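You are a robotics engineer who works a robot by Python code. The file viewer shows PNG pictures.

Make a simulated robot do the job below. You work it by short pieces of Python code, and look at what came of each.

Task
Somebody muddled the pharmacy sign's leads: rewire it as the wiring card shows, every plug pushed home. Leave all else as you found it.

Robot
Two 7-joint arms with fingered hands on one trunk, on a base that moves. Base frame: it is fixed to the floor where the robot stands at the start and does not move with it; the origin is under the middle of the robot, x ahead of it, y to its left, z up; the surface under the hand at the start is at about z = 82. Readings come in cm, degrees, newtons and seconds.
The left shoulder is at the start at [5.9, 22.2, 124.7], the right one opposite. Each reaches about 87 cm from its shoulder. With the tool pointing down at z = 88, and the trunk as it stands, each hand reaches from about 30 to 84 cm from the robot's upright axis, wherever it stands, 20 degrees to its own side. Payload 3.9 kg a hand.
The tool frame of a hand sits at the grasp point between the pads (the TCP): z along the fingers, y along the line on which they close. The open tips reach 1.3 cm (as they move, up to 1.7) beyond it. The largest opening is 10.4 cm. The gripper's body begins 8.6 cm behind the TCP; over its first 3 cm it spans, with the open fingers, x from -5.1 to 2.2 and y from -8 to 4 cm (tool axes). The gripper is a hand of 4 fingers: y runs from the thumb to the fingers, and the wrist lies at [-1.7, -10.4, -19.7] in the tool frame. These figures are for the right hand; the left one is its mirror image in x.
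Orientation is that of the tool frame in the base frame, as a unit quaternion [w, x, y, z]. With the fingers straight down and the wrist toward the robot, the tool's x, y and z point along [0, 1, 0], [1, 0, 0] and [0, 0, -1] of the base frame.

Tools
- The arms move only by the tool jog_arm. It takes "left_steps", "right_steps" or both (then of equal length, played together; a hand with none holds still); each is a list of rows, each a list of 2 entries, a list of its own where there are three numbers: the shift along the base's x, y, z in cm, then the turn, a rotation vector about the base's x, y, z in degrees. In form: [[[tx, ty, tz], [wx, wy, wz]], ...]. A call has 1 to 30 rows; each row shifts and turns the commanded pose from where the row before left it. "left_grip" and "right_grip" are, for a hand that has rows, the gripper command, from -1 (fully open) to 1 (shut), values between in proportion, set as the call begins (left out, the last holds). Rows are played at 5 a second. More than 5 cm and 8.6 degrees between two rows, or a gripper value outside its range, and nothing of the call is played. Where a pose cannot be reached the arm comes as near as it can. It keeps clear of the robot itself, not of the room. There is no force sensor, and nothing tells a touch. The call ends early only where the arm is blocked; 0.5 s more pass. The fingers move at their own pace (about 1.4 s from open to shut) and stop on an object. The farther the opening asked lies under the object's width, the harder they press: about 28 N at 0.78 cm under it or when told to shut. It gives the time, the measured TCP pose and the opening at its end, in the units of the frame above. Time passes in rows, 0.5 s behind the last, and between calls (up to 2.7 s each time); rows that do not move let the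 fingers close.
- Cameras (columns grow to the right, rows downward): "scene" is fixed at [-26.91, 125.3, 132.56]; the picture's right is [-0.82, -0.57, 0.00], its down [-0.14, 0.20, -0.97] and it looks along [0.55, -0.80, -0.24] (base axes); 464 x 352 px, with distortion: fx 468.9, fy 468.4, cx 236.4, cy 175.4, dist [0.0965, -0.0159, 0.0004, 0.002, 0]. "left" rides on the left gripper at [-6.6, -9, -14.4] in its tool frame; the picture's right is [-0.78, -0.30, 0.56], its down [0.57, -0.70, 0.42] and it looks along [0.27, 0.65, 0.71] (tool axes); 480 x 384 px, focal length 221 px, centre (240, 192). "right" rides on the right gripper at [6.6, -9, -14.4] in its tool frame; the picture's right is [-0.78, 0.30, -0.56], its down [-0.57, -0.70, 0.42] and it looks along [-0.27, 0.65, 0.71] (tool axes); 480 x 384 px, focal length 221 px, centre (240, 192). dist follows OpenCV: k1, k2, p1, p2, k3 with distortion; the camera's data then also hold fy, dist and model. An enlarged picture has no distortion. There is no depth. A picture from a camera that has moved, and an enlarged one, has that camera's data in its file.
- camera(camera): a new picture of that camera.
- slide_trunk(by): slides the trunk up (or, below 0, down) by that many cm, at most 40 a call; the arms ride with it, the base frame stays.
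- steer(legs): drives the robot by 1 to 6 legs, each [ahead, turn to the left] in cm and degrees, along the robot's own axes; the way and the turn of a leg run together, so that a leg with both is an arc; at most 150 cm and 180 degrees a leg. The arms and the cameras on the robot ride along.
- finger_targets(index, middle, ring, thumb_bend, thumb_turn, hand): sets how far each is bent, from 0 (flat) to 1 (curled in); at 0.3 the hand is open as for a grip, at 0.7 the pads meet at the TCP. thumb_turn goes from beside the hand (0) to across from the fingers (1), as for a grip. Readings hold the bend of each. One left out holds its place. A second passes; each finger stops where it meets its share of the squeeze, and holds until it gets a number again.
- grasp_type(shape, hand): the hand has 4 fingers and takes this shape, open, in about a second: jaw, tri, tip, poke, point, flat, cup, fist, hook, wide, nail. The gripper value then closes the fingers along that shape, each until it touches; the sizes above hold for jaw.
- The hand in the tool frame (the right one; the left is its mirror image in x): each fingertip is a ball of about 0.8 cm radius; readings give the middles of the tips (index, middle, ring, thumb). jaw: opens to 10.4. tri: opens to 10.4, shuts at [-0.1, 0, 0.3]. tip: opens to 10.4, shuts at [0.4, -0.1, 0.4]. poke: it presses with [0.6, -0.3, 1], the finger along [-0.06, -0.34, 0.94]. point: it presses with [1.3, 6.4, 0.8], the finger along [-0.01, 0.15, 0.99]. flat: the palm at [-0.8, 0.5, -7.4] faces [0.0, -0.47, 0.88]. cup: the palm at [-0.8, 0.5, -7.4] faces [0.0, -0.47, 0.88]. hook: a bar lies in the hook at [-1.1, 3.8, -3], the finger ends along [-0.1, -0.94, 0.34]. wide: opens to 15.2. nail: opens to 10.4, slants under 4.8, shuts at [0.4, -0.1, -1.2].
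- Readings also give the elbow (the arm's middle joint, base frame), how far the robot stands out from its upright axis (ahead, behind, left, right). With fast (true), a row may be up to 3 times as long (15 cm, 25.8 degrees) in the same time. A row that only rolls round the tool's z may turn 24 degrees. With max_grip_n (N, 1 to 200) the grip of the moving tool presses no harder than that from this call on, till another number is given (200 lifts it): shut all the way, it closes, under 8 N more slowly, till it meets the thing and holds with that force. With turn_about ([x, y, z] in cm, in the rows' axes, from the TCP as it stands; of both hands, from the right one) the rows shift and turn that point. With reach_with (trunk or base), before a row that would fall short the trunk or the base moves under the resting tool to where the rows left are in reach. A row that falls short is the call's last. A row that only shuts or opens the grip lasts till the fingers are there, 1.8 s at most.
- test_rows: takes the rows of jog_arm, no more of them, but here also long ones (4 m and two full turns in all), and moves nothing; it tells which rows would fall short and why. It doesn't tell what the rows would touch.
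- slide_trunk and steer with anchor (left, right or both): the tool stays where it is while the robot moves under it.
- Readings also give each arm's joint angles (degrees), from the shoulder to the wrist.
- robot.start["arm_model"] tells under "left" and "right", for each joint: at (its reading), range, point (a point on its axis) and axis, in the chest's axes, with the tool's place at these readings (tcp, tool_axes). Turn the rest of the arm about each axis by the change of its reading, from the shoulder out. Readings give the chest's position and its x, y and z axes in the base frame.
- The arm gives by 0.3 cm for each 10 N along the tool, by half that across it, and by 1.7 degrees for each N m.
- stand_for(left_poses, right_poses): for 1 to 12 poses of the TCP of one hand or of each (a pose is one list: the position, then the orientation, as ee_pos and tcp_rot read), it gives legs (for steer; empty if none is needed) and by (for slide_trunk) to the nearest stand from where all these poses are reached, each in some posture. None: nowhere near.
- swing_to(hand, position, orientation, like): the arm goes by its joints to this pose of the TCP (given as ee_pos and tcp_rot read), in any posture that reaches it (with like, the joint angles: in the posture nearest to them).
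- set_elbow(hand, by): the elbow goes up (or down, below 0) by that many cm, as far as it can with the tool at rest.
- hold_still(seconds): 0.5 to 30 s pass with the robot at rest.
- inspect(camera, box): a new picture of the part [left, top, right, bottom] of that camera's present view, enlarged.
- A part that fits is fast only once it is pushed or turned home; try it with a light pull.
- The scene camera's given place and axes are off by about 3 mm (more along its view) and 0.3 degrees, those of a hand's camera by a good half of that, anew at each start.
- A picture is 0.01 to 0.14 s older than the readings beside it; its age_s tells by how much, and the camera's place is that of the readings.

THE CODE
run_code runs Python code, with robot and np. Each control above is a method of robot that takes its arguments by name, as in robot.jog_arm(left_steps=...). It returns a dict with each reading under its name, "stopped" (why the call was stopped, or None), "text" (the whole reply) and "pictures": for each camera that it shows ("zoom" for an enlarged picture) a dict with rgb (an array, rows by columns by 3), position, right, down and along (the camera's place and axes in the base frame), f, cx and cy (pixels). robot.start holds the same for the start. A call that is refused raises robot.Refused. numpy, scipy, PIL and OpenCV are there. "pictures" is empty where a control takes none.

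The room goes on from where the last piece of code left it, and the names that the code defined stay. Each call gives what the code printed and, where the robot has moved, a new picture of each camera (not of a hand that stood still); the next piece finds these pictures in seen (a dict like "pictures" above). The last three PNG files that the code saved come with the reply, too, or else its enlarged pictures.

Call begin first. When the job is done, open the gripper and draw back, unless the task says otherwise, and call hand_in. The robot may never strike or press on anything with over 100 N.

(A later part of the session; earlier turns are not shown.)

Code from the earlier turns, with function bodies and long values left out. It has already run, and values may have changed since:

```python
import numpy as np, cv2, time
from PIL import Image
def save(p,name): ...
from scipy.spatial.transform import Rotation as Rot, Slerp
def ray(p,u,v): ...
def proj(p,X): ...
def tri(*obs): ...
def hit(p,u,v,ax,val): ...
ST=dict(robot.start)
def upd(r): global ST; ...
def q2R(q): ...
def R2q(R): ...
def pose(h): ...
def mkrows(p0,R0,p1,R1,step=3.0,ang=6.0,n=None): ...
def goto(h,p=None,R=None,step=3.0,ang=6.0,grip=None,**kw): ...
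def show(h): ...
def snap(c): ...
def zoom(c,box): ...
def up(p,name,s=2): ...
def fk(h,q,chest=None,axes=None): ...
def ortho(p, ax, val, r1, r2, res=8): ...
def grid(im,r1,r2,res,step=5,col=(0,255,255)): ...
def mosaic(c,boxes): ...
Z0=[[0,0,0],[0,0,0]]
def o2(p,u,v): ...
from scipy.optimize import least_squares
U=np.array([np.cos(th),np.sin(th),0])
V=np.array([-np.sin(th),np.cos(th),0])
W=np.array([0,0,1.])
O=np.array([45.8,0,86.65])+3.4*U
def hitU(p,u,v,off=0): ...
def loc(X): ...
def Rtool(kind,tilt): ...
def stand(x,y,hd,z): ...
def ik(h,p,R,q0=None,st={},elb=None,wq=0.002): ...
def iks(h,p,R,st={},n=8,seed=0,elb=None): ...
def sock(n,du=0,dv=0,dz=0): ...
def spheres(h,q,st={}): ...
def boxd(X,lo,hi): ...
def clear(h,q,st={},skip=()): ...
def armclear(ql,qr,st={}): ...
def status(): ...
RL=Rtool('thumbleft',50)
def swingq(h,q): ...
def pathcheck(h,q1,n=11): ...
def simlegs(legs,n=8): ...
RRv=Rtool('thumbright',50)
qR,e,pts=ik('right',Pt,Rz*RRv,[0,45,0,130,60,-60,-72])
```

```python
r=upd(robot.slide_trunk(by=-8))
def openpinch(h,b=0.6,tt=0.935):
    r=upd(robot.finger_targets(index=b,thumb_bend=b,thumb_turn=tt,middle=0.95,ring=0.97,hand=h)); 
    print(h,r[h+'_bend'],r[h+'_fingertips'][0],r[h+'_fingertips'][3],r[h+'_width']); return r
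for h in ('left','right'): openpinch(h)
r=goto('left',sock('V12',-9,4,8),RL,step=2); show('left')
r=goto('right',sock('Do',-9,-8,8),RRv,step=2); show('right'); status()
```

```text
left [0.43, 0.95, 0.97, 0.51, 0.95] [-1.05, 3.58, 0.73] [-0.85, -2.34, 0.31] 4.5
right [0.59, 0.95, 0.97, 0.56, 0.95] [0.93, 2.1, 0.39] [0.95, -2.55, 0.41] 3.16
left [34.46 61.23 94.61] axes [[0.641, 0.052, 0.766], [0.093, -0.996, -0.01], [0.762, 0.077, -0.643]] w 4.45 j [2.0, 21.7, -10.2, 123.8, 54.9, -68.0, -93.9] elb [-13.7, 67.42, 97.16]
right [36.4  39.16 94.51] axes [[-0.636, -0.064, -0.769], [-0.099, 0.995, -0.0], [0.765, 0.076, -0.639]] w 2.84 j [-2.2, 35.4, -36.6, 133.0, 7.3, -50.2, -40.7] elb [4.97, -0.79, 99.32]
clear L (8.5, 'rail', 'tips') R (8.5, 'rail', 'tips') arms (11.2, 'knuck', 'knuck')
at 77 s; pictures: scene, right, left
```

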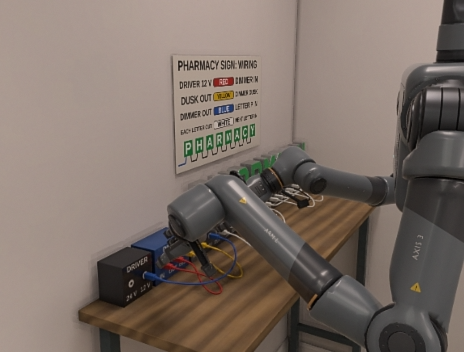

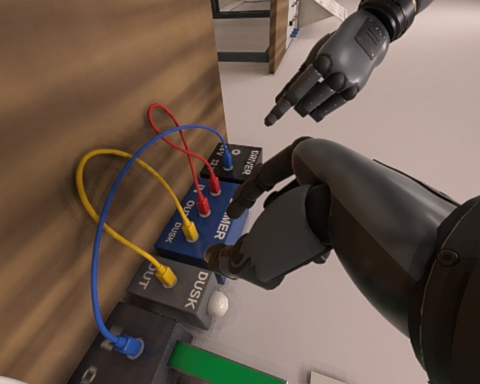

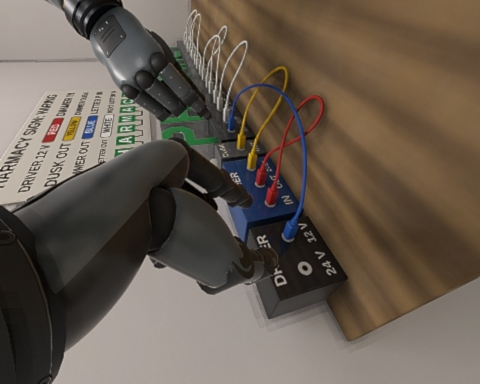

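```python
openpinch('left'); openpinch('right')
def upright(p,X=None,size=(900,720),scale=2.0,upv=W):
    a=np.array(p['along']) if X is None else (np.array(X)-np.array(p['position'])); a=a/np.linalg.norm(a)
    rt=np.cross(a,upv); rt/=np.linalg.norm(rt); dn=np.cross(a,rt)
    if X is not None:
        c=a@np.array(p['along']); f=p['f']*scale/c**1.5
    else: f=p['f']*scale
    q=dict(position=np.array(p['position']),right=rt,down=dn,along=a,f=f,cx=size[0]/2,cy=size[1]/2)
    uu,vv=np.meshgrid(np.arange(size[0])+.5,np.arange(size[1])+.5)
    D=a+((uu-q['cx'])/f)[...,None]*rt+((vv-q['cy'])/f)[...,None]*dn
    uv=proj(p,(D+q['position']).reshape(-1,3)).reshape(size[1],size[0],2).astype(np.float32)-0.5
    q['rgb']=cv2.remap(np.asarray(p['rgb']).astype(np.uint8),uv[...,0],uv[...,1],cv2.INTER_CUBIC)
    return q
def look(c,X,half=3.5,size=(800,640),full=None):
    p=snap(c) if full is None else full
    X=np.array(X); uv=proj(p,X); z=(X-np.array(p['position']))@np.array(p['along']); d=np.linalg.norm(X-np.array(p['position']))
    H,Wd=p['rgb'].shape[:2]
    hw=min(max(p['f']*half/z*(d/z)**0.5*1.25,38),H/2*1.25); hh=hw*H/Wd
    cx=min(max(uv[0],hw),Wd-hw); cy=min(max(uv[1],hh),H-hh)
    zp=zoom(c,[round(cx-hw),round(cy-hh),round(cx+hw),round(cy+hh)])
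    cth=z/d; scale=(size[0]/2/half*d)/(zp['f']/cth**1.5)
    return upright(zp,X,size,scale)
A1=look('left',sock('V12',-1.5)); A2=look('right',sock('V12',-1.5)); B1=look('left',sock('Do',-1.5)); B2=look('right',sock('Do',-1.5))
def two(a,b,name): Image.fromarray(np.hstack([x['rgb'] if isinstance(x,dict) else x for x in (a,b)])).save(name)
two(A1,A2,'a.png'); two(B1,B2,'b.png')
```

```text
left [0.5, 0.95, 0.97, 0.56, 0.95] [-0.96, 2.93, 0.66] [-0.85, -2.34, 0.31] 3.8
right [0.6, 0.95, 0.97, 0.59, 0.95] [0.87, 2.1, 0.39] [0.93, -2.27, 0.32] 2.84
at 79 s; pictures: scene, left, a.png, b.png
```

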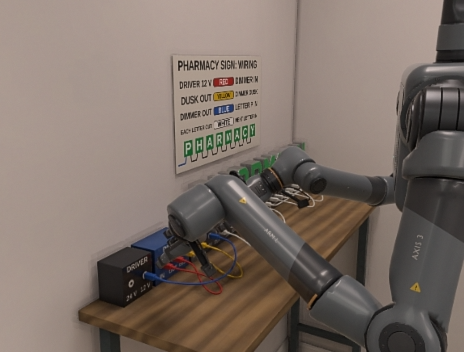

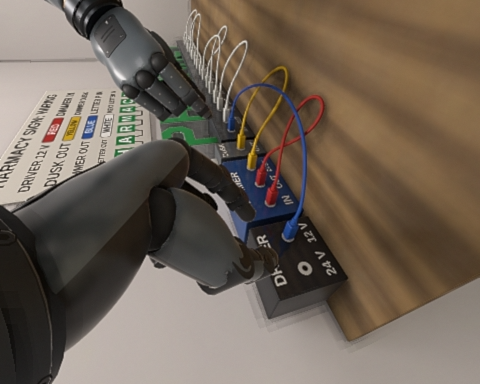

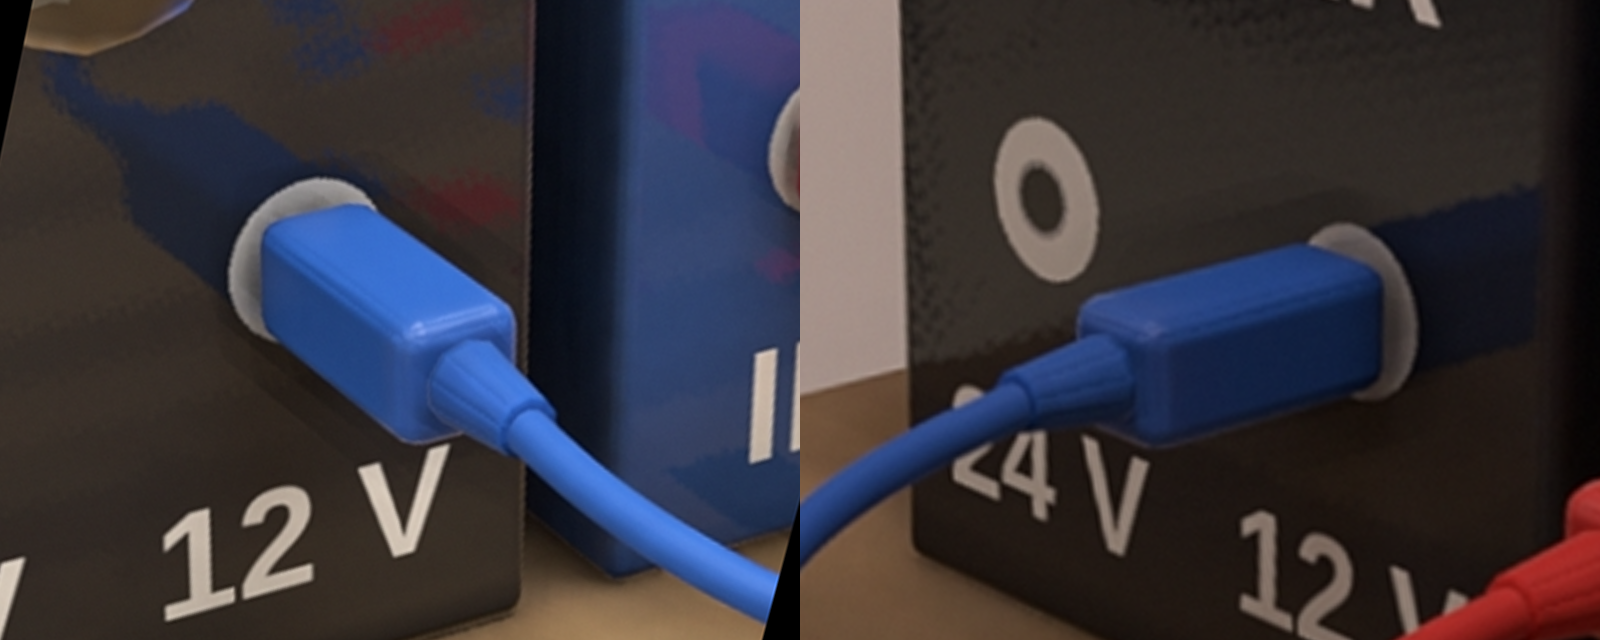

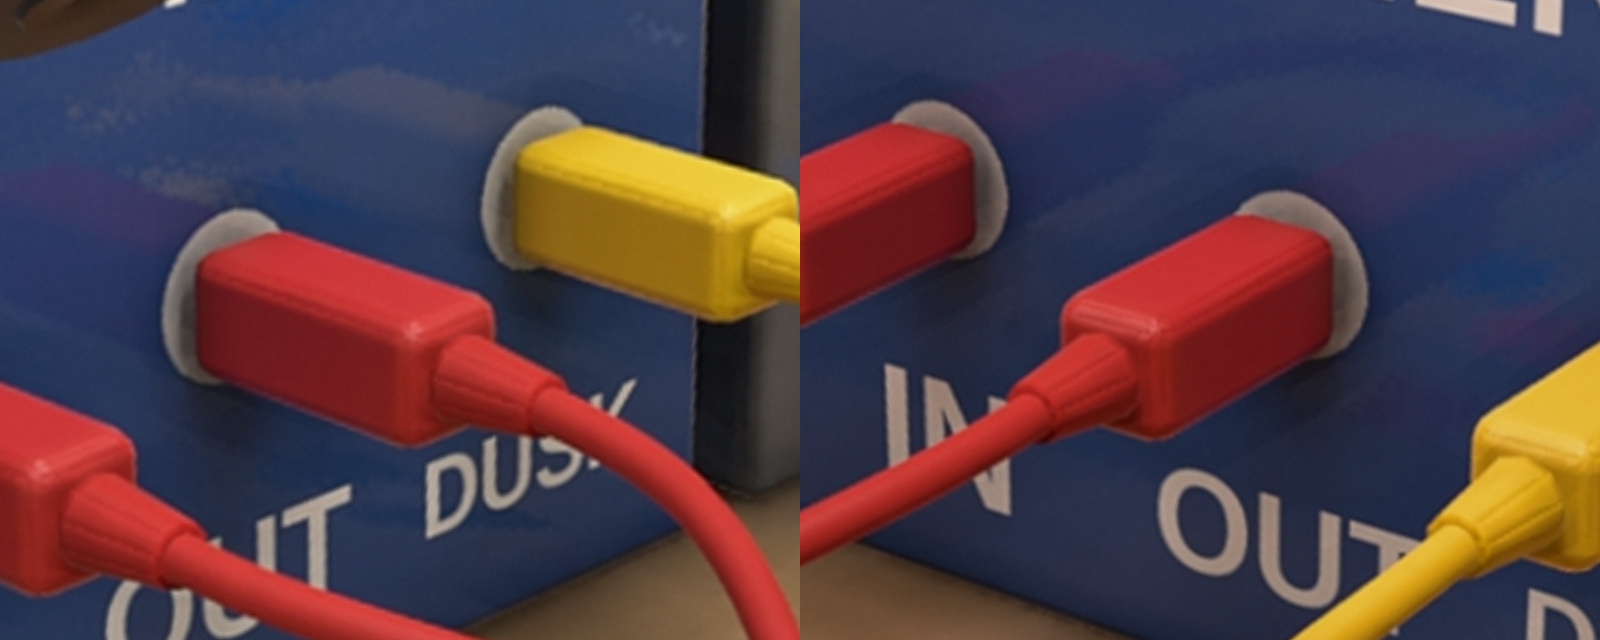

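```python
from scipy.spatial import ConvexHull
from scipy.ndimage import map_coordinates, gaussian_filter
RS=Rot.from_matrix(np.array([U,V,W]).T)
DIM=dict(L=2.4,hw=0.55,hh=0.55,rr=0.14,r1=0.40,r2=0.27,Lr=1.0,ring=0.8,pinL=1.0,pinR=0.27)
_sp=np.array([[np.cos(a)*np.cos(b),np.sin(a)*np.cos(b),np.sin(b)] for a in np.linspace(0,2*np.pi,24,endpoint=False) for b in np.linspace(-1.5,1.5,11)])
_ci=np.array([[0,np.cos(a),np.sin(a)] for a in np.linspace(0,2*np.pi,48,endpoint=False)])
def parts(D):
    # plug frame: origin at the middle of the body's front, x toward the pin
    rr=D['rr']; cs=np.array([[x,y,z] for x in (-rr*0.3,-D['L']+rr) for y in (-D['hw']+rr,D['hw']-rr) for z in (-D['hh']+rr,D['hh']-rr)])
    body=(cs[:,None]+rr*_sp[None]).reshape(-1,3); body[:,0]=np.minimum(body[:,0],0)
    cone=np.vstack([_ci*D['r1']+[-D['L'],0,0],_ci*D['r2']+[-D['L']-D['Lr'],0,0]])
    pin=np.vstack([_ci*D['pinR'],_ci*D['pinR']+[D['pinL'],0,0]])
    return dict(body=body,cone=cone,pin=pin,ring=_ci*D['ring'])
def inside(poly,pts,m=1.0):
    c=poly.astype(np.float32).reshape(-1,1,2)
    return np.array([cv2.pointPolygonTest(c,(float(x),float(y)),True)>-m for x,y in pts])
def samples(p,X,R,D,use,sp=7):
    P=parts(D); uv={k:proj(p,X+R.apply(P[k])) for k in use}; hull={k:ConvexHull(uv[k]).vertices for k in use}; out=[]
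    for k in use:
        h=hull[k]; pts=uv[k][h]; seg=np.roll(pts,-1,0)-pts; ln=np.linalg.norm(seg,axis=1); cum=np.r_[0,np.cumsum(ln)]
        s=np.arange(0,cum[-1],sp); i=np.searchsorted(cum,s,side='right')-1; t=(s-cum[i])/ln[i]
        xy=pts[i]+seg[i]*t[:,None]; n=np.stack([seg[i,1],-seg[i,0]],1)/ln[i,None]
        ok=np.ones(len(s),bool)
        for k2 in use:
            if k2!=k and k2!='ring' and not(k=='body' and k2=='pin'): ok&=~inside(uv[k2][hull[k2]],xy,3)
        for j in np.where(ok)[0]: out.append((k,h[i[j]],h[(i[j]+1)%len(h)],t[j],xy[j],n[j]))
    return out
def edges(p,sm,rng,masks=()):
    if '_g' not in p: p['_g']=[gaussian_filter(np.sqrt(p['rgb'][...,c].astype(float)+4)*12,1.0) for c in range(3)]
    xy=np.array([s[4] for s in sm]); n=np.array([s[5] for s in sm]); ts=np.arange(-rng-1,rng+1.01,0.5)
    Q=xy[:,None]+n[:,None]*ts[None,:,None]-0.5
    prof=np.stack([map_coordinates(g,[Q[...,1],Q[...,0]],order=1,mode='nearest') for g in p['_g']],-1)
    G=np.linalg.norm(prof[:,4:]-prof[:,:-4],axis=2); tt=ts[2:-2]
    Gw=G*np.exp(-0.5*(tt/(rng*1.2))**2)[None]; j=Gw.argmax(1); st=G[np.arange(len(j)),j]
    ok=(st>5)&(j>0)&(j<len(tt)-1)
    for m in masks: ok&=~inside(np.array(m),xy,0)
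    return xy+n*tt[j][:,None],n,ok,st
def fit(views,X,R=RS,D=None,use=('body','cone','ring'),free='xyz',dims=(),rngs=(14,9,6,4,3,3),prior=None,verbose=True):
    D=dict(DIM if D is None else D); X=np.array(X,float)
    views=[v if isinstance(v,tuple) else (v,()) for v in views]
    ax={'x':U,'y':V,'z':W}
    for rng in rngs:
        data=[]
        for p,masks in views:
            sm=samples(p,X,R,D,use); e,n,ok,st=edges(p,sm,rng,masks); sm=[s for s,o in zip(sm,ok) if o]
            data.append((p,sm,e[ok],n[ok]))
        def unpack(v):
            X2=X.copy(); w=np.zeros(3); D2=dict(D)
            for c,a in zip(free,v):
                if c in ax: X2=X2+a*ax[c]
                else: w=w+a*ax[{'r':'x','p':'y','w':'z'}[c]]*0.3
            for k,a in zip(dims,v[len(free):]): D2[k]=D[k]+a
            return X2,Rot.from_rotvec(w)*R,D2
        def f(v):
            X2,R2,D2=unpack(v); P=parts(D2); res=[]
            for p,sm,e,n in data:
                M=np.array([P[s[0]][s[1]]*(1-s[3])+P[s[0]][s[2]]*s[3] for s in sm])
                res.append(((proj(p,X2+R2.apply(M))-e)*n).sum(1))
            res.append(v*1.0)
            if prior is not None: res.append(np.atleast_1d(prior(X2,R2)))
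            return np.concatenate(res)
        s=least_squares(f,np.zeros(len(free)+len(dims)),loss='cauchy',f_scale=max(1.0,rng/4),diff_step=None,x_scale=0.05)
        X,R,D=unpack(s.x)
    if verbose: print('fit loc',loc(X).round(3),'rot',(RS.inv()*R).as_rotvec(degrees=True).round(1),'n',len(s.fun),'med',np.median(np.abs(s.fun)).round(2),{k:round(D[k],3) for k in dims})
    return X,R,D
def draw(p,X,R=RS,D=None,use=('body','cone','ring'),im=None,col=(0,255,0)):
    im=p['rgb'].copy() if im is None else im
    for s in samples(p,np.array(X),R,DIM if D is None else D,use,sp=6): cv2.circle(im,(int(s[4][0]),int(s[4][1])),1,col,-1)
    return im
ta=tri((A1,531,425),(A2,213,400)); tb=tri((B1,547,402),(B2,235,415)); print(loc(ta[0]),ta[1],loc(tb[0]),tb[1])
Xa,Ra,Da=fit([A1,A2],ta[0]+3.4*U)
Xb,Rb,Db=fit([B1,B2],tb[0]+3.4*U)
two(draw(A1,Xa),draw(A2,Xa),'a.png'); two(draw(B1,Xb),draw(B2,Xb),'b.png')
r=upd(robot.grasp_type(shape='tip',hand='left'))
r=upd(robot.jog_arm(left_steps=[Z0]*6,left_grip=0.5)); print(r['left_bend'],r['left_fingertips'],r['left_width'])
openpinch('left');
```

```text
[-3.59 58.22 -0.18] [0.06 0.06] [-3.47 47.94 -0.2 ] [0.05 0.05]
fit loc [-0.17 58.19 -0.23] rot [0. 0. 0.] n 199 med 1.2 {}
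fit loc [-0.04 47.95 -0.19] rot [0. 0. 0.] n 226 med 1.02 {}
[0.61, 0.93, 0.95, 0.61, 1.0] [[-0.77, 1.92, 0.5], [1.14, -0.29, -4.61], [3.01, -0.72, -5.39], [0.0, -2.19, 0.33]] 2.33
left [0.6, 0.95, 0.97, 0.6, 0.95] [-0.88, 2.14, 0.43] [-0.81, -2.33, 0.33] 2.81
at 84 s; pictures: scene, a.png, b.png
```

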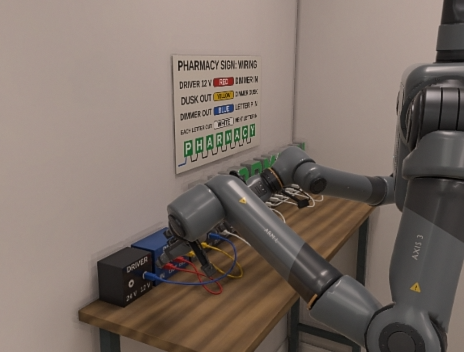

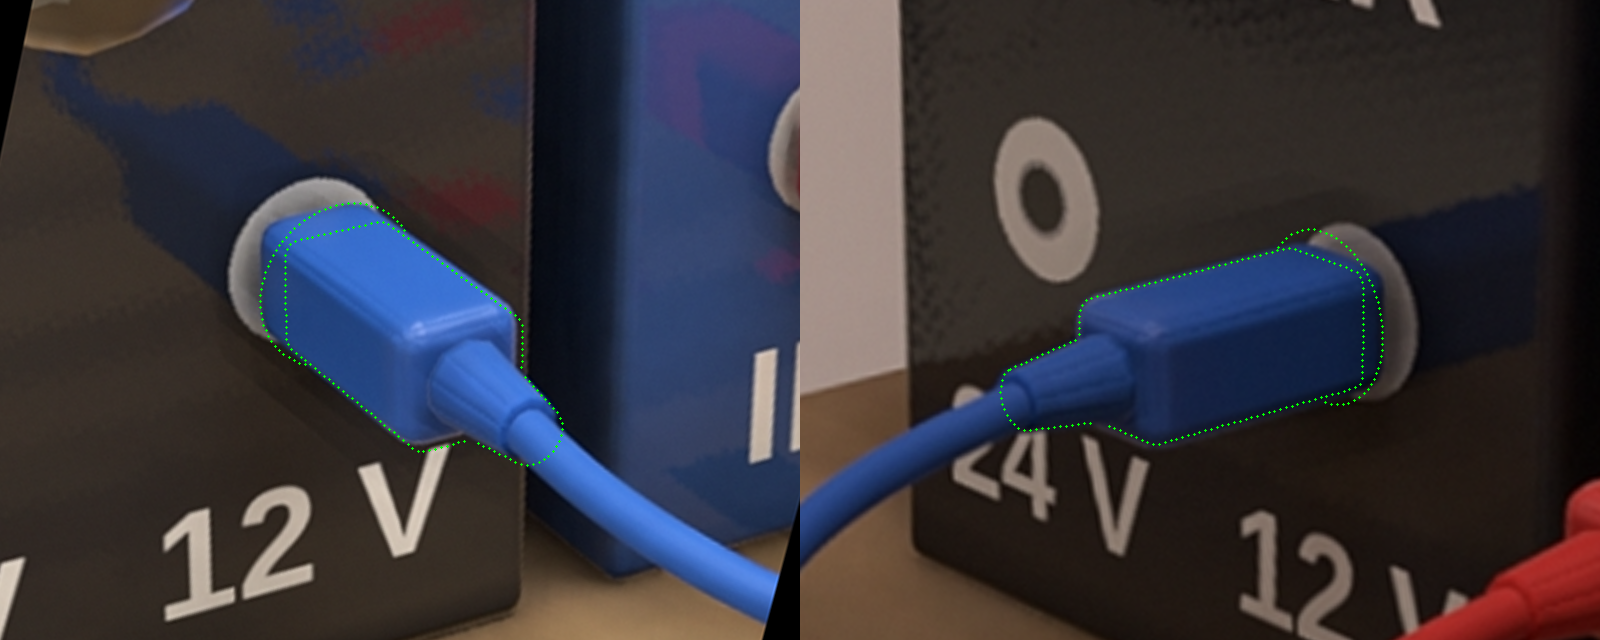

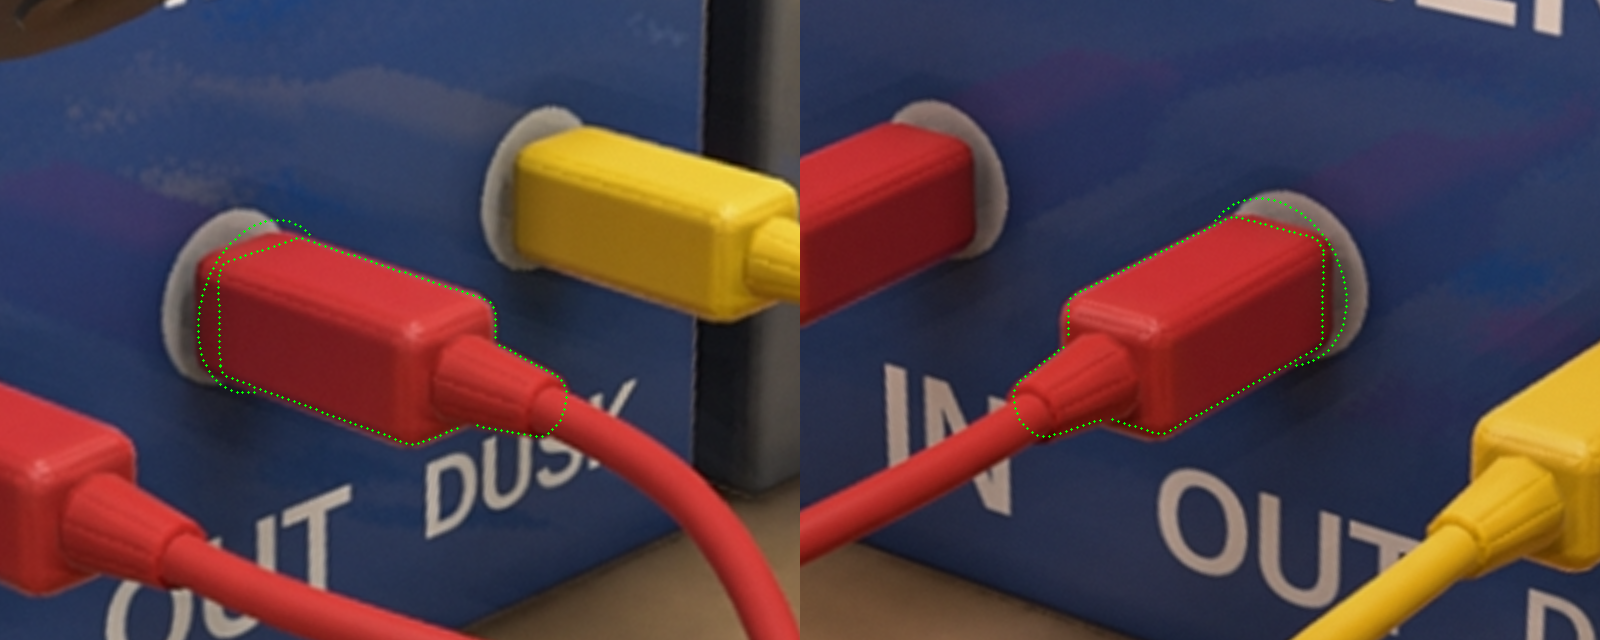

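```python
_parts0=parts
def parts(D):
    P=_parts0(D); P['ring']=P['ring']+[D.get('gap',0),0,0]; return P
DIM.update(L=2.62,ring=0.88,gap=0.05,hw=0.57,hh=0.57)
dm=('L','hw','hh','ring','gap','Lr','r1','r2')
Xa,Ra,Da=fit([A1,A2],Xa+0.26*U,dims=dm,rngs=(9,6,4,3,3))
Xb,Rb,Db=fit([B1,B2],Xb+0.22*U,dims=dm,rngs=(9,6,4,3,3))
for p in (A1,A2): fit([p],Xa,D=Da,free='yz',dims=dm,rngs=(6,4,3,3))
for p in (B1,B2): fit([p],Xb,D=Db,free='yz',dims=dm,rngs=(6,4,3,3))
two(draw(A1,Xa,D=Da),draw(A2,Xa,D=Da),'a.png'); two(draw(B1,Xb,D=Db),draw(B2,Xb,D=Db),'b.png')
```

```text
fit loc [ 0.02 58.16 -0.25] rot [0. 0. 0.] n 280 med 0.46 {'L': np.float64(2.622), 'hw': np.float64(0.565), 'hh': np.float64(0.587), 'ring': np.float64(0.816), 'gap': np.float64(0.188), 'Lr': np.float64(1.1), 'r1': np.float64(0.427), 'r2': np.float64(0.238)}
fit loc [ 0.25 47.93 -0.2 ] rot [0. 0. 0.] n 310 med 0.42 {'L': np.float64(2.641), 'hw': np.float64(0.598), 'hh': np.float64(0.559), 'ring': np.float64(0.813), 'gap': np.float64(0.008), 'Lr': np.float64(1.187), 'r1': np.float64(0.411), 'r2': np.float64(0.26)}
fit loc [ 0.02 58.25 -0.16] rot [0. 0. 0.] n 111 med 0.05 {'L': np.float64(2.778), 'hw': np.float64(0.552), 'hh': np.float64(0.588), 'ring': np.float64(0.788), 'gap': np.float64(0.004), 'Lr': np.float64(1.148), 'r1': np.float64(0.396), 'r2': np.float64(0.228)}
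fit loc [ 0.02 58.17 -0.26] rot [0. 0. 0.] n 183 med 0.36 {'L': np.float64(2.616), 'hw': np.float64(0.582), 'hh': np.float64(0.582), 'ring': np.float64(0.818), 'gap': np.float64(0.2), 'Lr': np.float64(1.069), 'r1': np.float64(0.422), 'r2': np.float64(0.268)}
fit loc [ 0.25 47.93 -0.2 ] rot [0. 0. 0.] n 163 med 0.36 {'L': np.float64(2.641), 'hw': np.float64(0.584), 'hh': np.float64(0.561), 'ring': np.float64(0.8), 'gap': np.float64(-0.015), 'Lr': np.float64(1.239), 'r1': np.float64(0.408), 'r2': np.float64(0.248)}
fit loc [ 0.25 47.89 -0.17] rot [0. 0. 0.] n 154 med 0.41 {'L': np.float64(2.774), 'hw': np.float64(0.574), 'hh': np.float64(0.574), 'ring': np.float64(0.813), 'gap': np.float64(-0.052), 'Lr': np.float64(1.116), 'r1': np.float64(0.419), 'r2': np.float64(0.264)}
at 84 s; pictures: a.png, b.png
```

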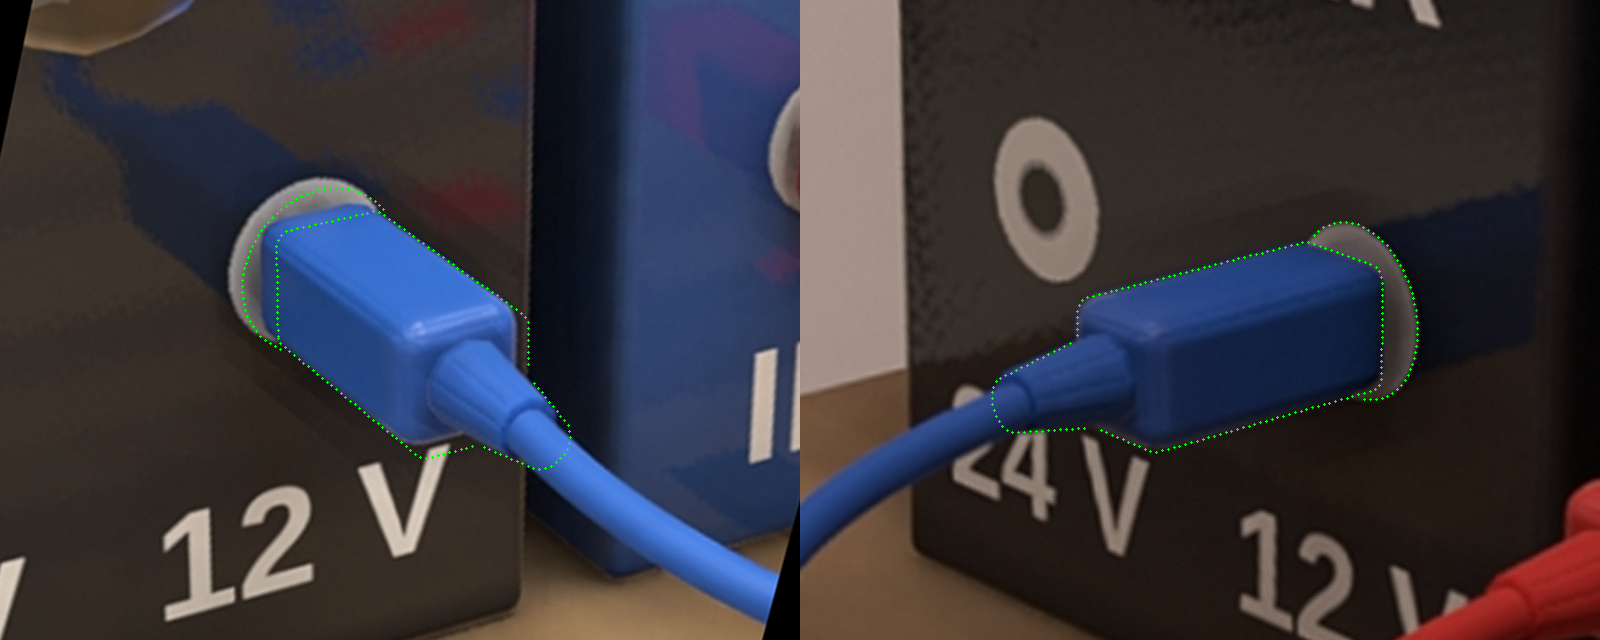

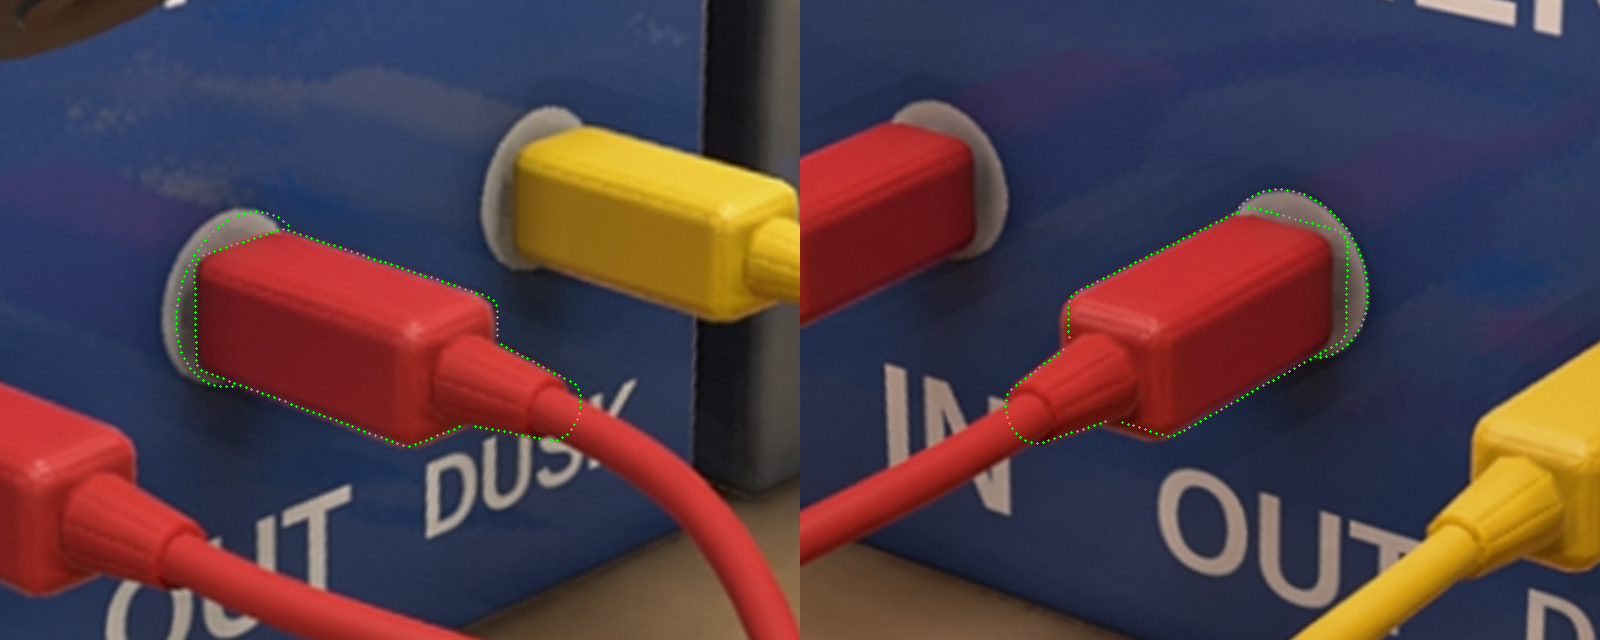

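```python
DIM.update(L=2.6,hw=0.572,hh=0.572,ring=0.8,gap=0.2,Lr=1.0,r1=0.42,r2=0.27)
def coarse(p,X,R=RS,use=('body','cone','ring'),rng=45,masks=(),D=None):
    D=DIM if D is None else D
    sm=samples(p,X,R,D,use,sp=9); edges(p,sm[:2],2)
    if '_gr' not in p: p['_gr']=[np.gradient(gaussian_filter(g,1.5)) for g in p['_g']]
    xy=np.array([s[4] for s in sm]); n=np.array([s[5] for s in sm])
    ok=np.ones(len(xy),bool)
    for m in masks: ok&=~inside(np.array(m),xy,0)
    xy=xy[ok]; n=n[ok]
    d=np.arange(-rng,rng+1,2); dx,dy=np.meshgrid(d,d); H,Wd=p['rgb'].shape[:2]
    ix=np.clip((xy[:,0][None,None]+dx[...,None]).astype(int),0,Wd-1); iy=np.clip((xy[:,1][None,None]+dy[...,None]).astype(int),0,H-1)
    G=np.sqrt(sum((gx[iy,ix]*n[:,0]+gy[iy,ix]*n[:,1])**2 for gy,gx in p['_gr']))
    sc=np.minimum(G,5).mean(-1); j=np.unravel_index(sc.argmax(),sc.shape)
    uv=proj(p,X)+[dx[j],dy[j]]
    return uv,sc[j]
def fit1(p,X,R=RS,use=('body','cone','ring'),masks=(),free='yz',rng=45,**kw):
    # one view; the distance along U stays as given
    uv,sc=coarse(p,X,R,use,rng,masks); o,d=ray(p,*uv); X1=o+d*((X-o)@U)/(d@U)
    return fit([(p,masks)],X1,R,use=use,free=free,rngs=(7,5,3,3),**kw)
def fit2(ps,X,R=RS,use=('body','cone','ring'),rng=45,**kw):
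    obs=[]
    for p in ps:
        Xp=fit1(p,X,R,use,rng=rng,verbose=False)[0]; obs.append((p,*proj(p,Xp)))
    Y,res=tri(*obs); print('tri',loc(Y).round(3),res); return Y
Xa=fit2([A1,A2],Xa); Xb=fit2([B1,B2],Xb)
SOCK={'V12':Xa,'Do':Xb}
PC={'right':np.array([0.85,-0.1,0.35]),'left':np.array([-0.82,-0.1,0.38])}
def pinch(h):
    p,R=pose(h); return p+R.apply(PC[h])
def pinch_to(h,X,R,step=2.0,**kw):
    return goto(h,np.array(X)-R.apply(PC[h]),R,step=step,**kw)
GU=-1.35
r=pinch_to('left',Xa-9*U+17*V+9*W,RL); 
r=pinch_to('right',Xa-6*U+6*W,RRv); status()
r=pinch_to('right',Xa+GU*U+2.5*W,RRv,step=1); show('right'); print(loc(pinch('right')))
A1=look('left',Xa+GU*U+W,4); A2=look('right',Xa+GU*U+W,4)
X1=fit1(A1,Xa)[0]; X2=fit1(A2,Xa)[0]
def mark(p,im,pts,col=(255,255,0),r=None):
    for X in pts:
        uv=proj(p,X); cv2.circle(im,(int(uv[0]),int(uv[1])),3,col,-1)
        if r: cv2.circle(im,(int(uv[0]),int(uv[1])),int(p['f']*r/np.linalg.norm(X-p['position'])),col,1)
    return im
def tips(h):
    p,R=pose(h); t=ST[h+'_fingertips']; return [p+R.apply(t[0]),p+R.apply(t[3])]
two(mark(A1,draw(A1,X1),tips('right'),r=0.8),mark(A2,draw(A2,X2),tips('right'),r=0.8),'a.png')
```

```text
tri [ 0.12 58.24 -0.23] [0.06 0.06]
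tri [ 0.17 47.99 -0.21] [0.04 0.04]
clear L (10.3, 'rail', 'tips') R (5.1, 'rail', 'tips') arms (6.4, 'knuck', 'knuck')
right [42.67 58.26 89.78] axes [[-0.639, -0.056, -0.767], [-0.088, 0.996, 0.001], [0.764, 0.068, -0.641]] w 2.85 j [26.8, 12.7, -50.7, 91.2, -3.1, -44.8, -25.8] elb [14.51, 15.85, 99.21]
[-1.21 58.19  2.25]
fit loc [ 0.12 58.01 -0.31] rot [0. 0. 0.] n 146 med 0.99 {}
fit loc [ 0.12 58.33 -0.15] rot [0. 0. 0.] n 128 med 0.51 {}
at 90 s; pictures: scene, right, left, a.png
```

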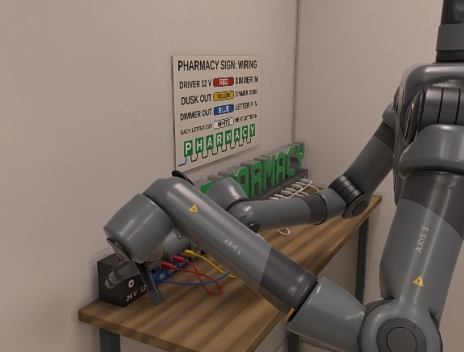

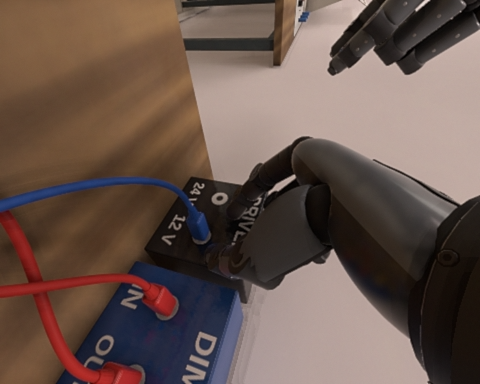

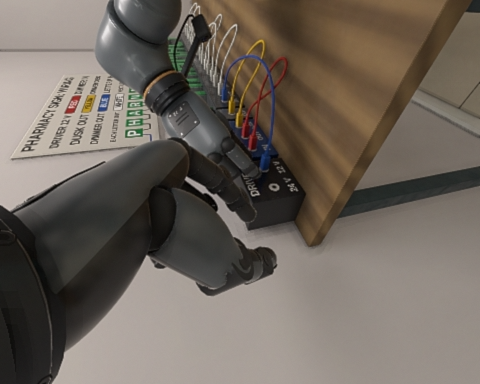

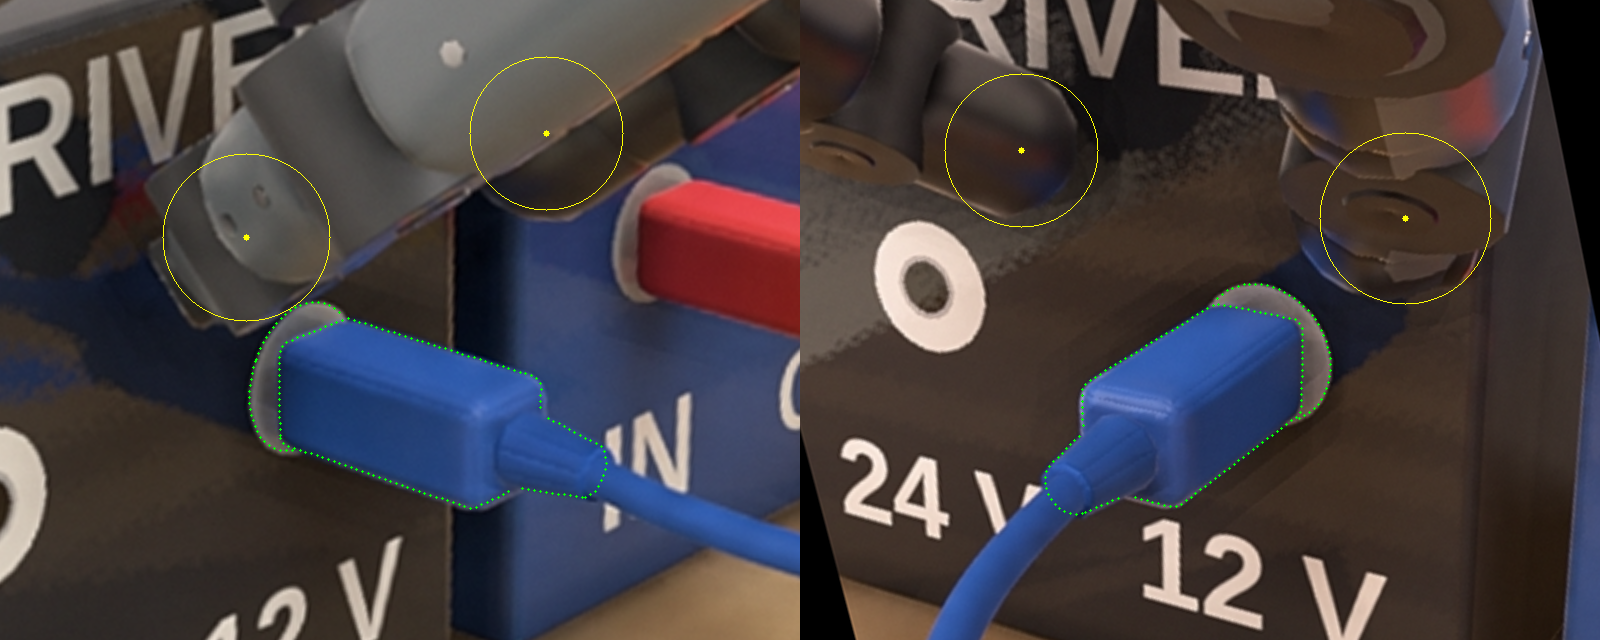

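```python
Xa=O+0.05*U+58.23*V-0.18*W; SOCK['V12']=Xa
r=pinch_to('right',Xa+GU*U-0.05*U,RRv,step=0.7); print(loc(pinch('right')))
def both(X,h,half=4,name='a.png',Xm=None,R=RS,use=('body','cone','ring')):
    a=look('left',X,half); b=look('right',X,half); ims=[]
    for p in (a,b):
        im=p['rgb'].copy()
        if Xm is not None: im=draw(p,Xm,R,im=im,use=use)
        if h: im=mark(p,im,tips(h),r=0.8)
        ims.append(im)
    two(ims[0],ims[1],name); return a,b
A1,A2=both(Xa+GU*U,'right',Xm=Xa)
```

```text
[-1.33 58.29 -0.01]
at 91 s; pictures: scene, right, a.png
```

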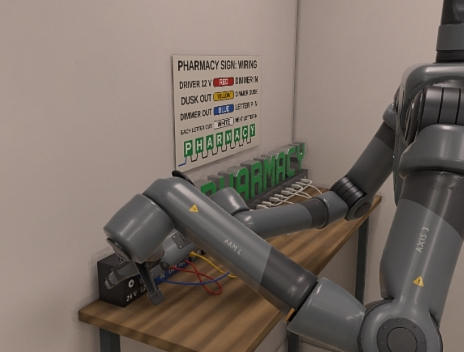

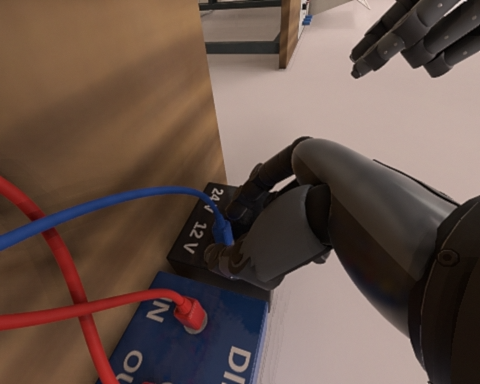

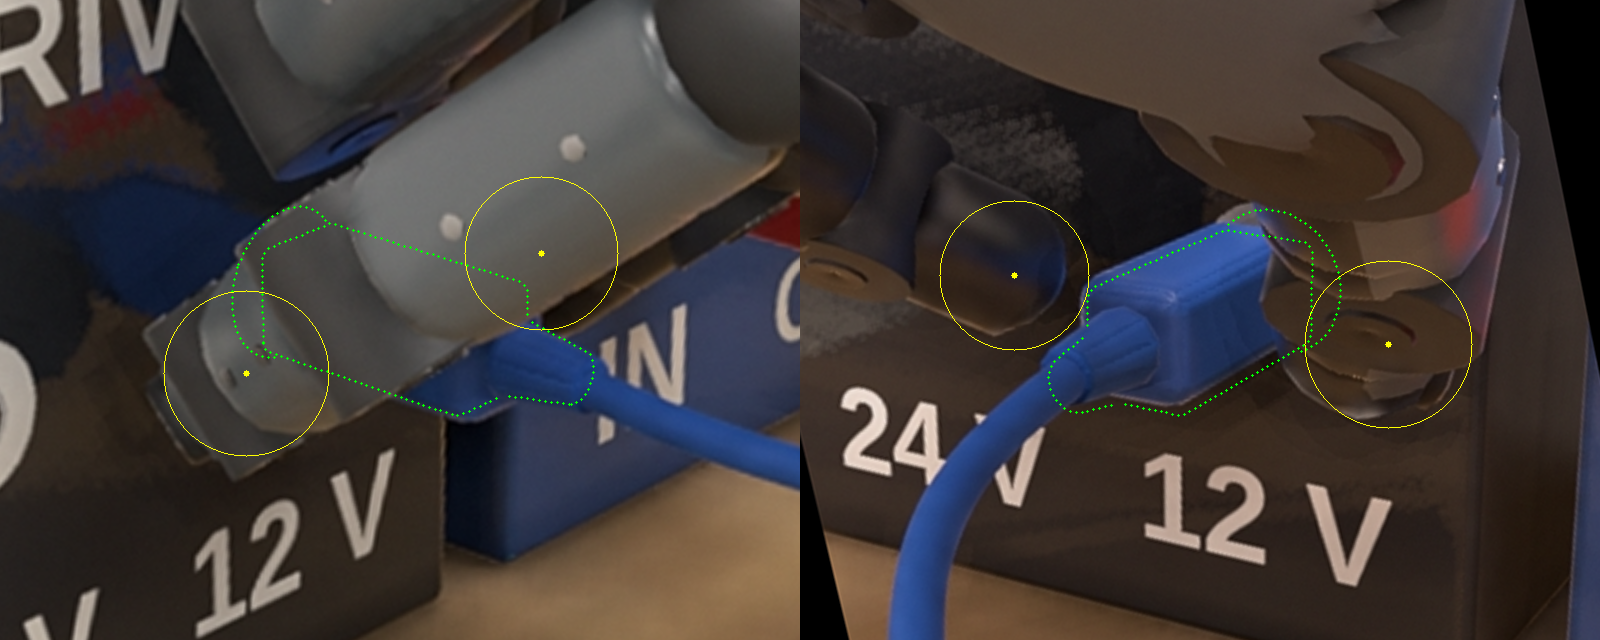

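```python
def closepinch(h,b=0.7):
    r=upd(robot.finger_targets(index=b,thumb_bend=b,hand=h))
    print(h,r[h+'_bend'],r[h+'_fingertips'][0],r[h+'_fingertips'][3],r[h+'_width']); return r
r=closepinch('right')
r=upd(robot.hold_still(seconds=1)); print(r['text'])
A1,A2=both(Xa+GU*U,'right')
```

```text
right [0.66, 0.95, 0.97, 0.69, 0.97] [0.76, 0.98, 0.46] [0.65, -1.35, 0.38] 0.87
clock: 93.3
left_ee_pos: [33.23, 74.5, 96.26]
left_tcp_rot: [-0.02, 0.905, 0.043, 0.423]
left_width: 2.81
left_shape: fingers
left_bend: [0.6, 0.95, 0.97, 0.6, 0.95]
left_fingertips: [[-0.88, 2.14, 0.43], [1.01, -1.1, -4.79], [2.89, -1.17, -5.68], [-0.81, -2.33, 0.33]]
left_joint angles: [5.3, 30.4, 7.1, 113.6, 75.3, -75.0, -105.5]
left_elbow: [-12.83, 72.33, 99.66]
right_ee_pos: [42.42, 58.31, 87.5]
right_tcp_rot: [0.421, -0.043, 0.906, 0.023]
right_width: 0.87
right_shape: fingers
right_bend: [0.67, 0.95, 0.97, 0.68, 0.97]
right_fingertips: [[0.71, 0.97, 0.56], [-1.14, -1.07, -4.87], [-2.92, -1.13, -5.73], [0.58, -1.49, 0.37]]
right_joint angles: [25.6, 12.1, -51.3, 88.2, -4.3, -41.0, -25.2]
right_elbow: [13.96, 15.57, 98.81]
trunk travel left (down, up): [-69.3, 24.7]
robot x, y, heading: [-14.22, 33.24, 17.2]
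stands out: [63.3, 23.5, 43.9, 32.2]
chest position: [-14.5, 33.06, 123.96]
chest axes: [[0.9548, 0.2972, 0.0002], [-0.2972, 0.9548, -0.0002], [-0.0003, 0.0001, 1.0]]
at 93 s; pictures: scene, right, a.png
```

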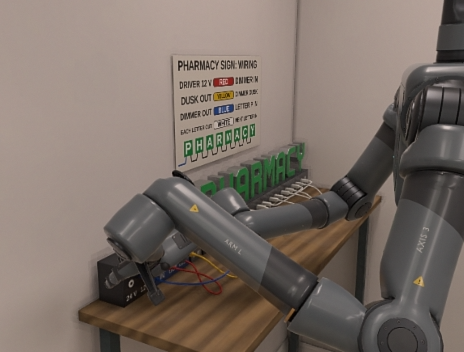

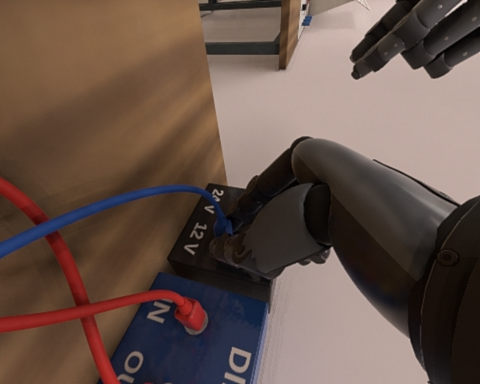

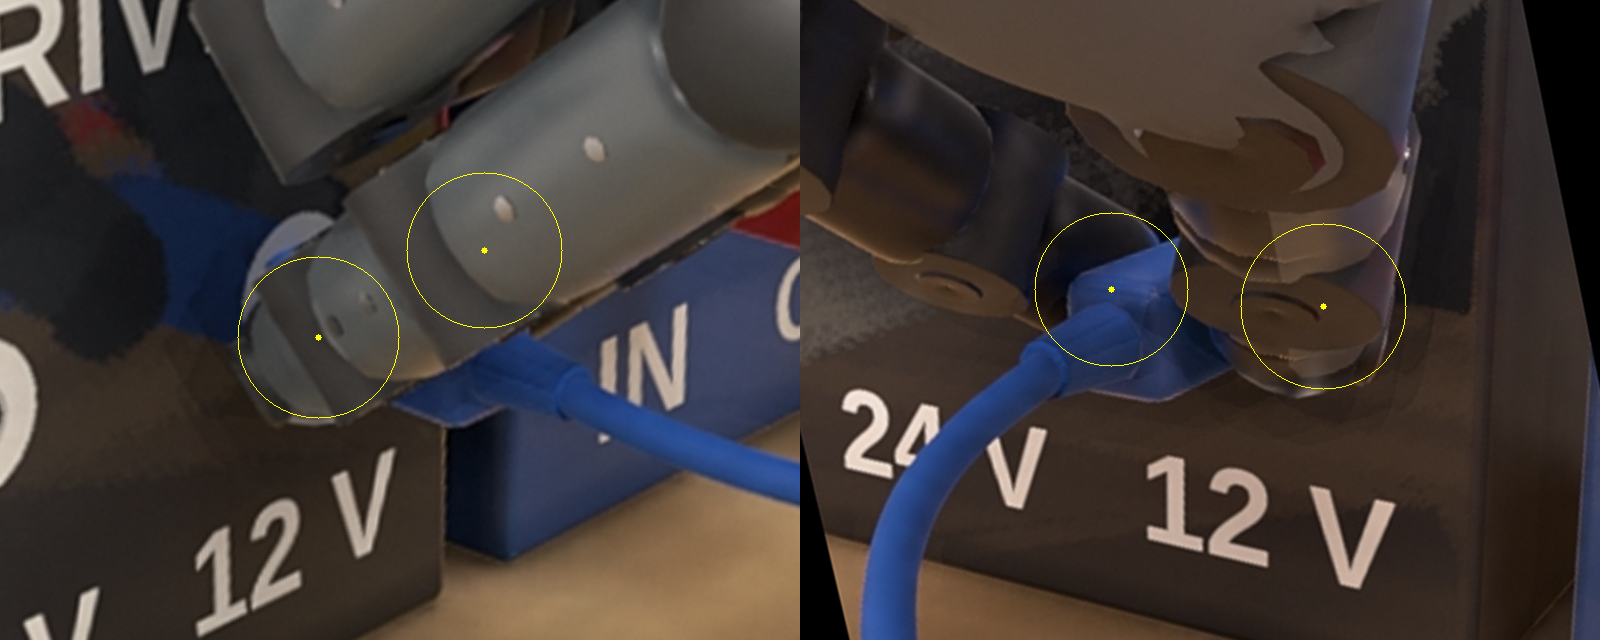

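```python
A1,A2=both(Xa+GU*U-0.5*U,None,half=2.5)
for roll in (-25,-15,15,25):
    X_,R_,_=fit([(A2,[[(420,0),(800,0),(800,640),(520,640),(520,400),(440,330)]])],Xa,Rot.from_rotvec(U*np.radians(roll))*RS,use=('body','cone'),free='yzr',rngs=(20,14,9,6,4,3))
```

```text
fit loc [ 0.05 58.16 -0.1 ] rot [-31.7   0.   -0. ] n 30 med 0.38 {}
fit loc [ 0.05 58.12 -0.08] rot [-31.4   0.    0. ] n 30 med 0.43 {}
fit loc [ 0.05 58.45 -0.11] rot [-2. -0.  0.] n 76 med 0.9 {}
fit loc [ 0.05 58.29 -0.06] rot [35.  0.  0.] n 47 med 1.19 {}
at 93 s; pictures: a.png
```

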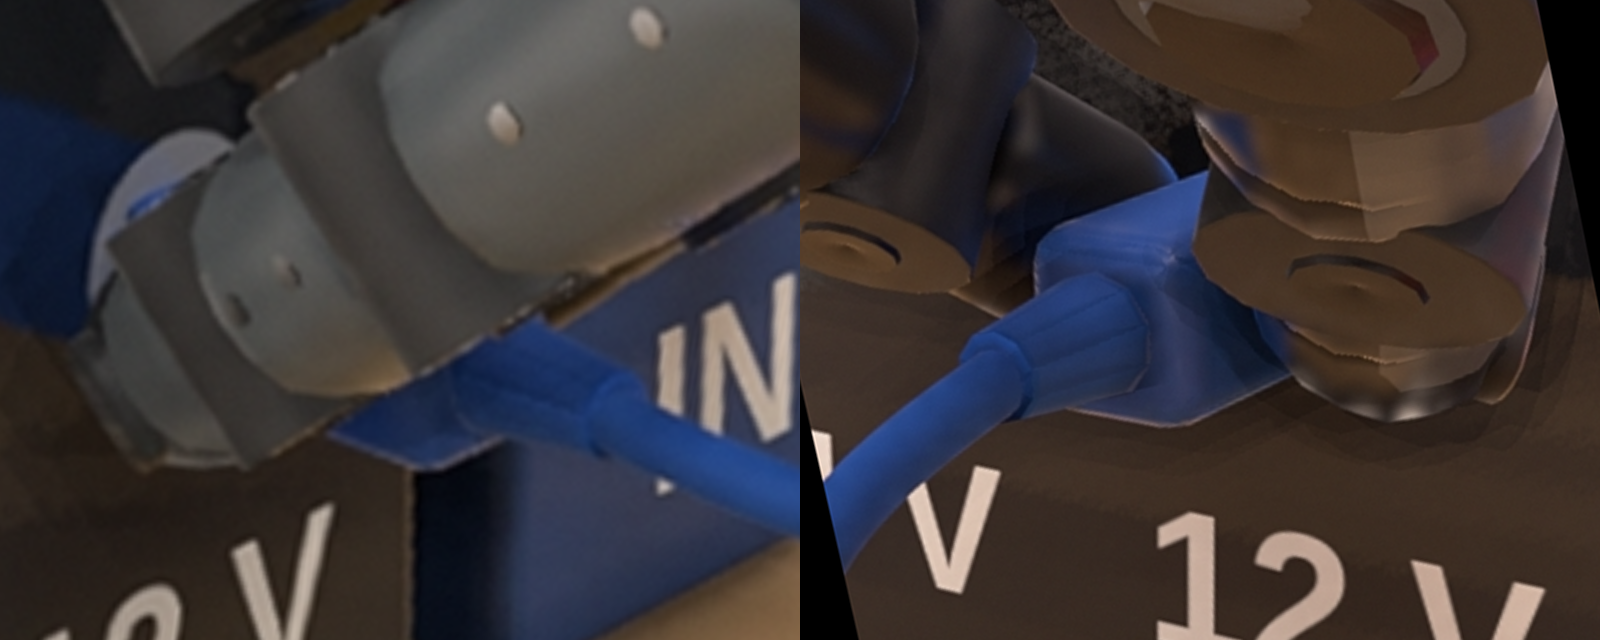

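```python
def shift(h,d,step=0.3,w=(0,0,0),**kw):
    d=np.array(d,float); w=np.array(w,float); n=int(max(1,np.ceil(np.linalg.norm(d)/step),np.ceil(np.linalg.norm(w)/3)))
    rows=[[(d/n).tolist(),(w/n).tolist()] for _ in range(n)]
    for i in range(0,n,30):
        r=upd(robot.jog_arm(**{h+'_steps':rows[i:i+30]},**kw))
        if r.get('stopped'): break
    print(h,'pinch',loc(pinch(h)),'tips',r[h+'_fingertips'][0],r[h+'_fingertips'][3],r[h+'_width']); return r
G0=pose('right'); REF=A2
r=shift('right',-1.2*U,0.2)
A1,A2=both(Xa+GU*U-0.7*U,None,half=3)
```

```text
right pinch [-2.5  58.1  -0.09] tips [0.74, 0.69, 0.55] [0.71, -1.15, 0.37] 0.32
at 95 s; pictures: scene, right, a.png
```

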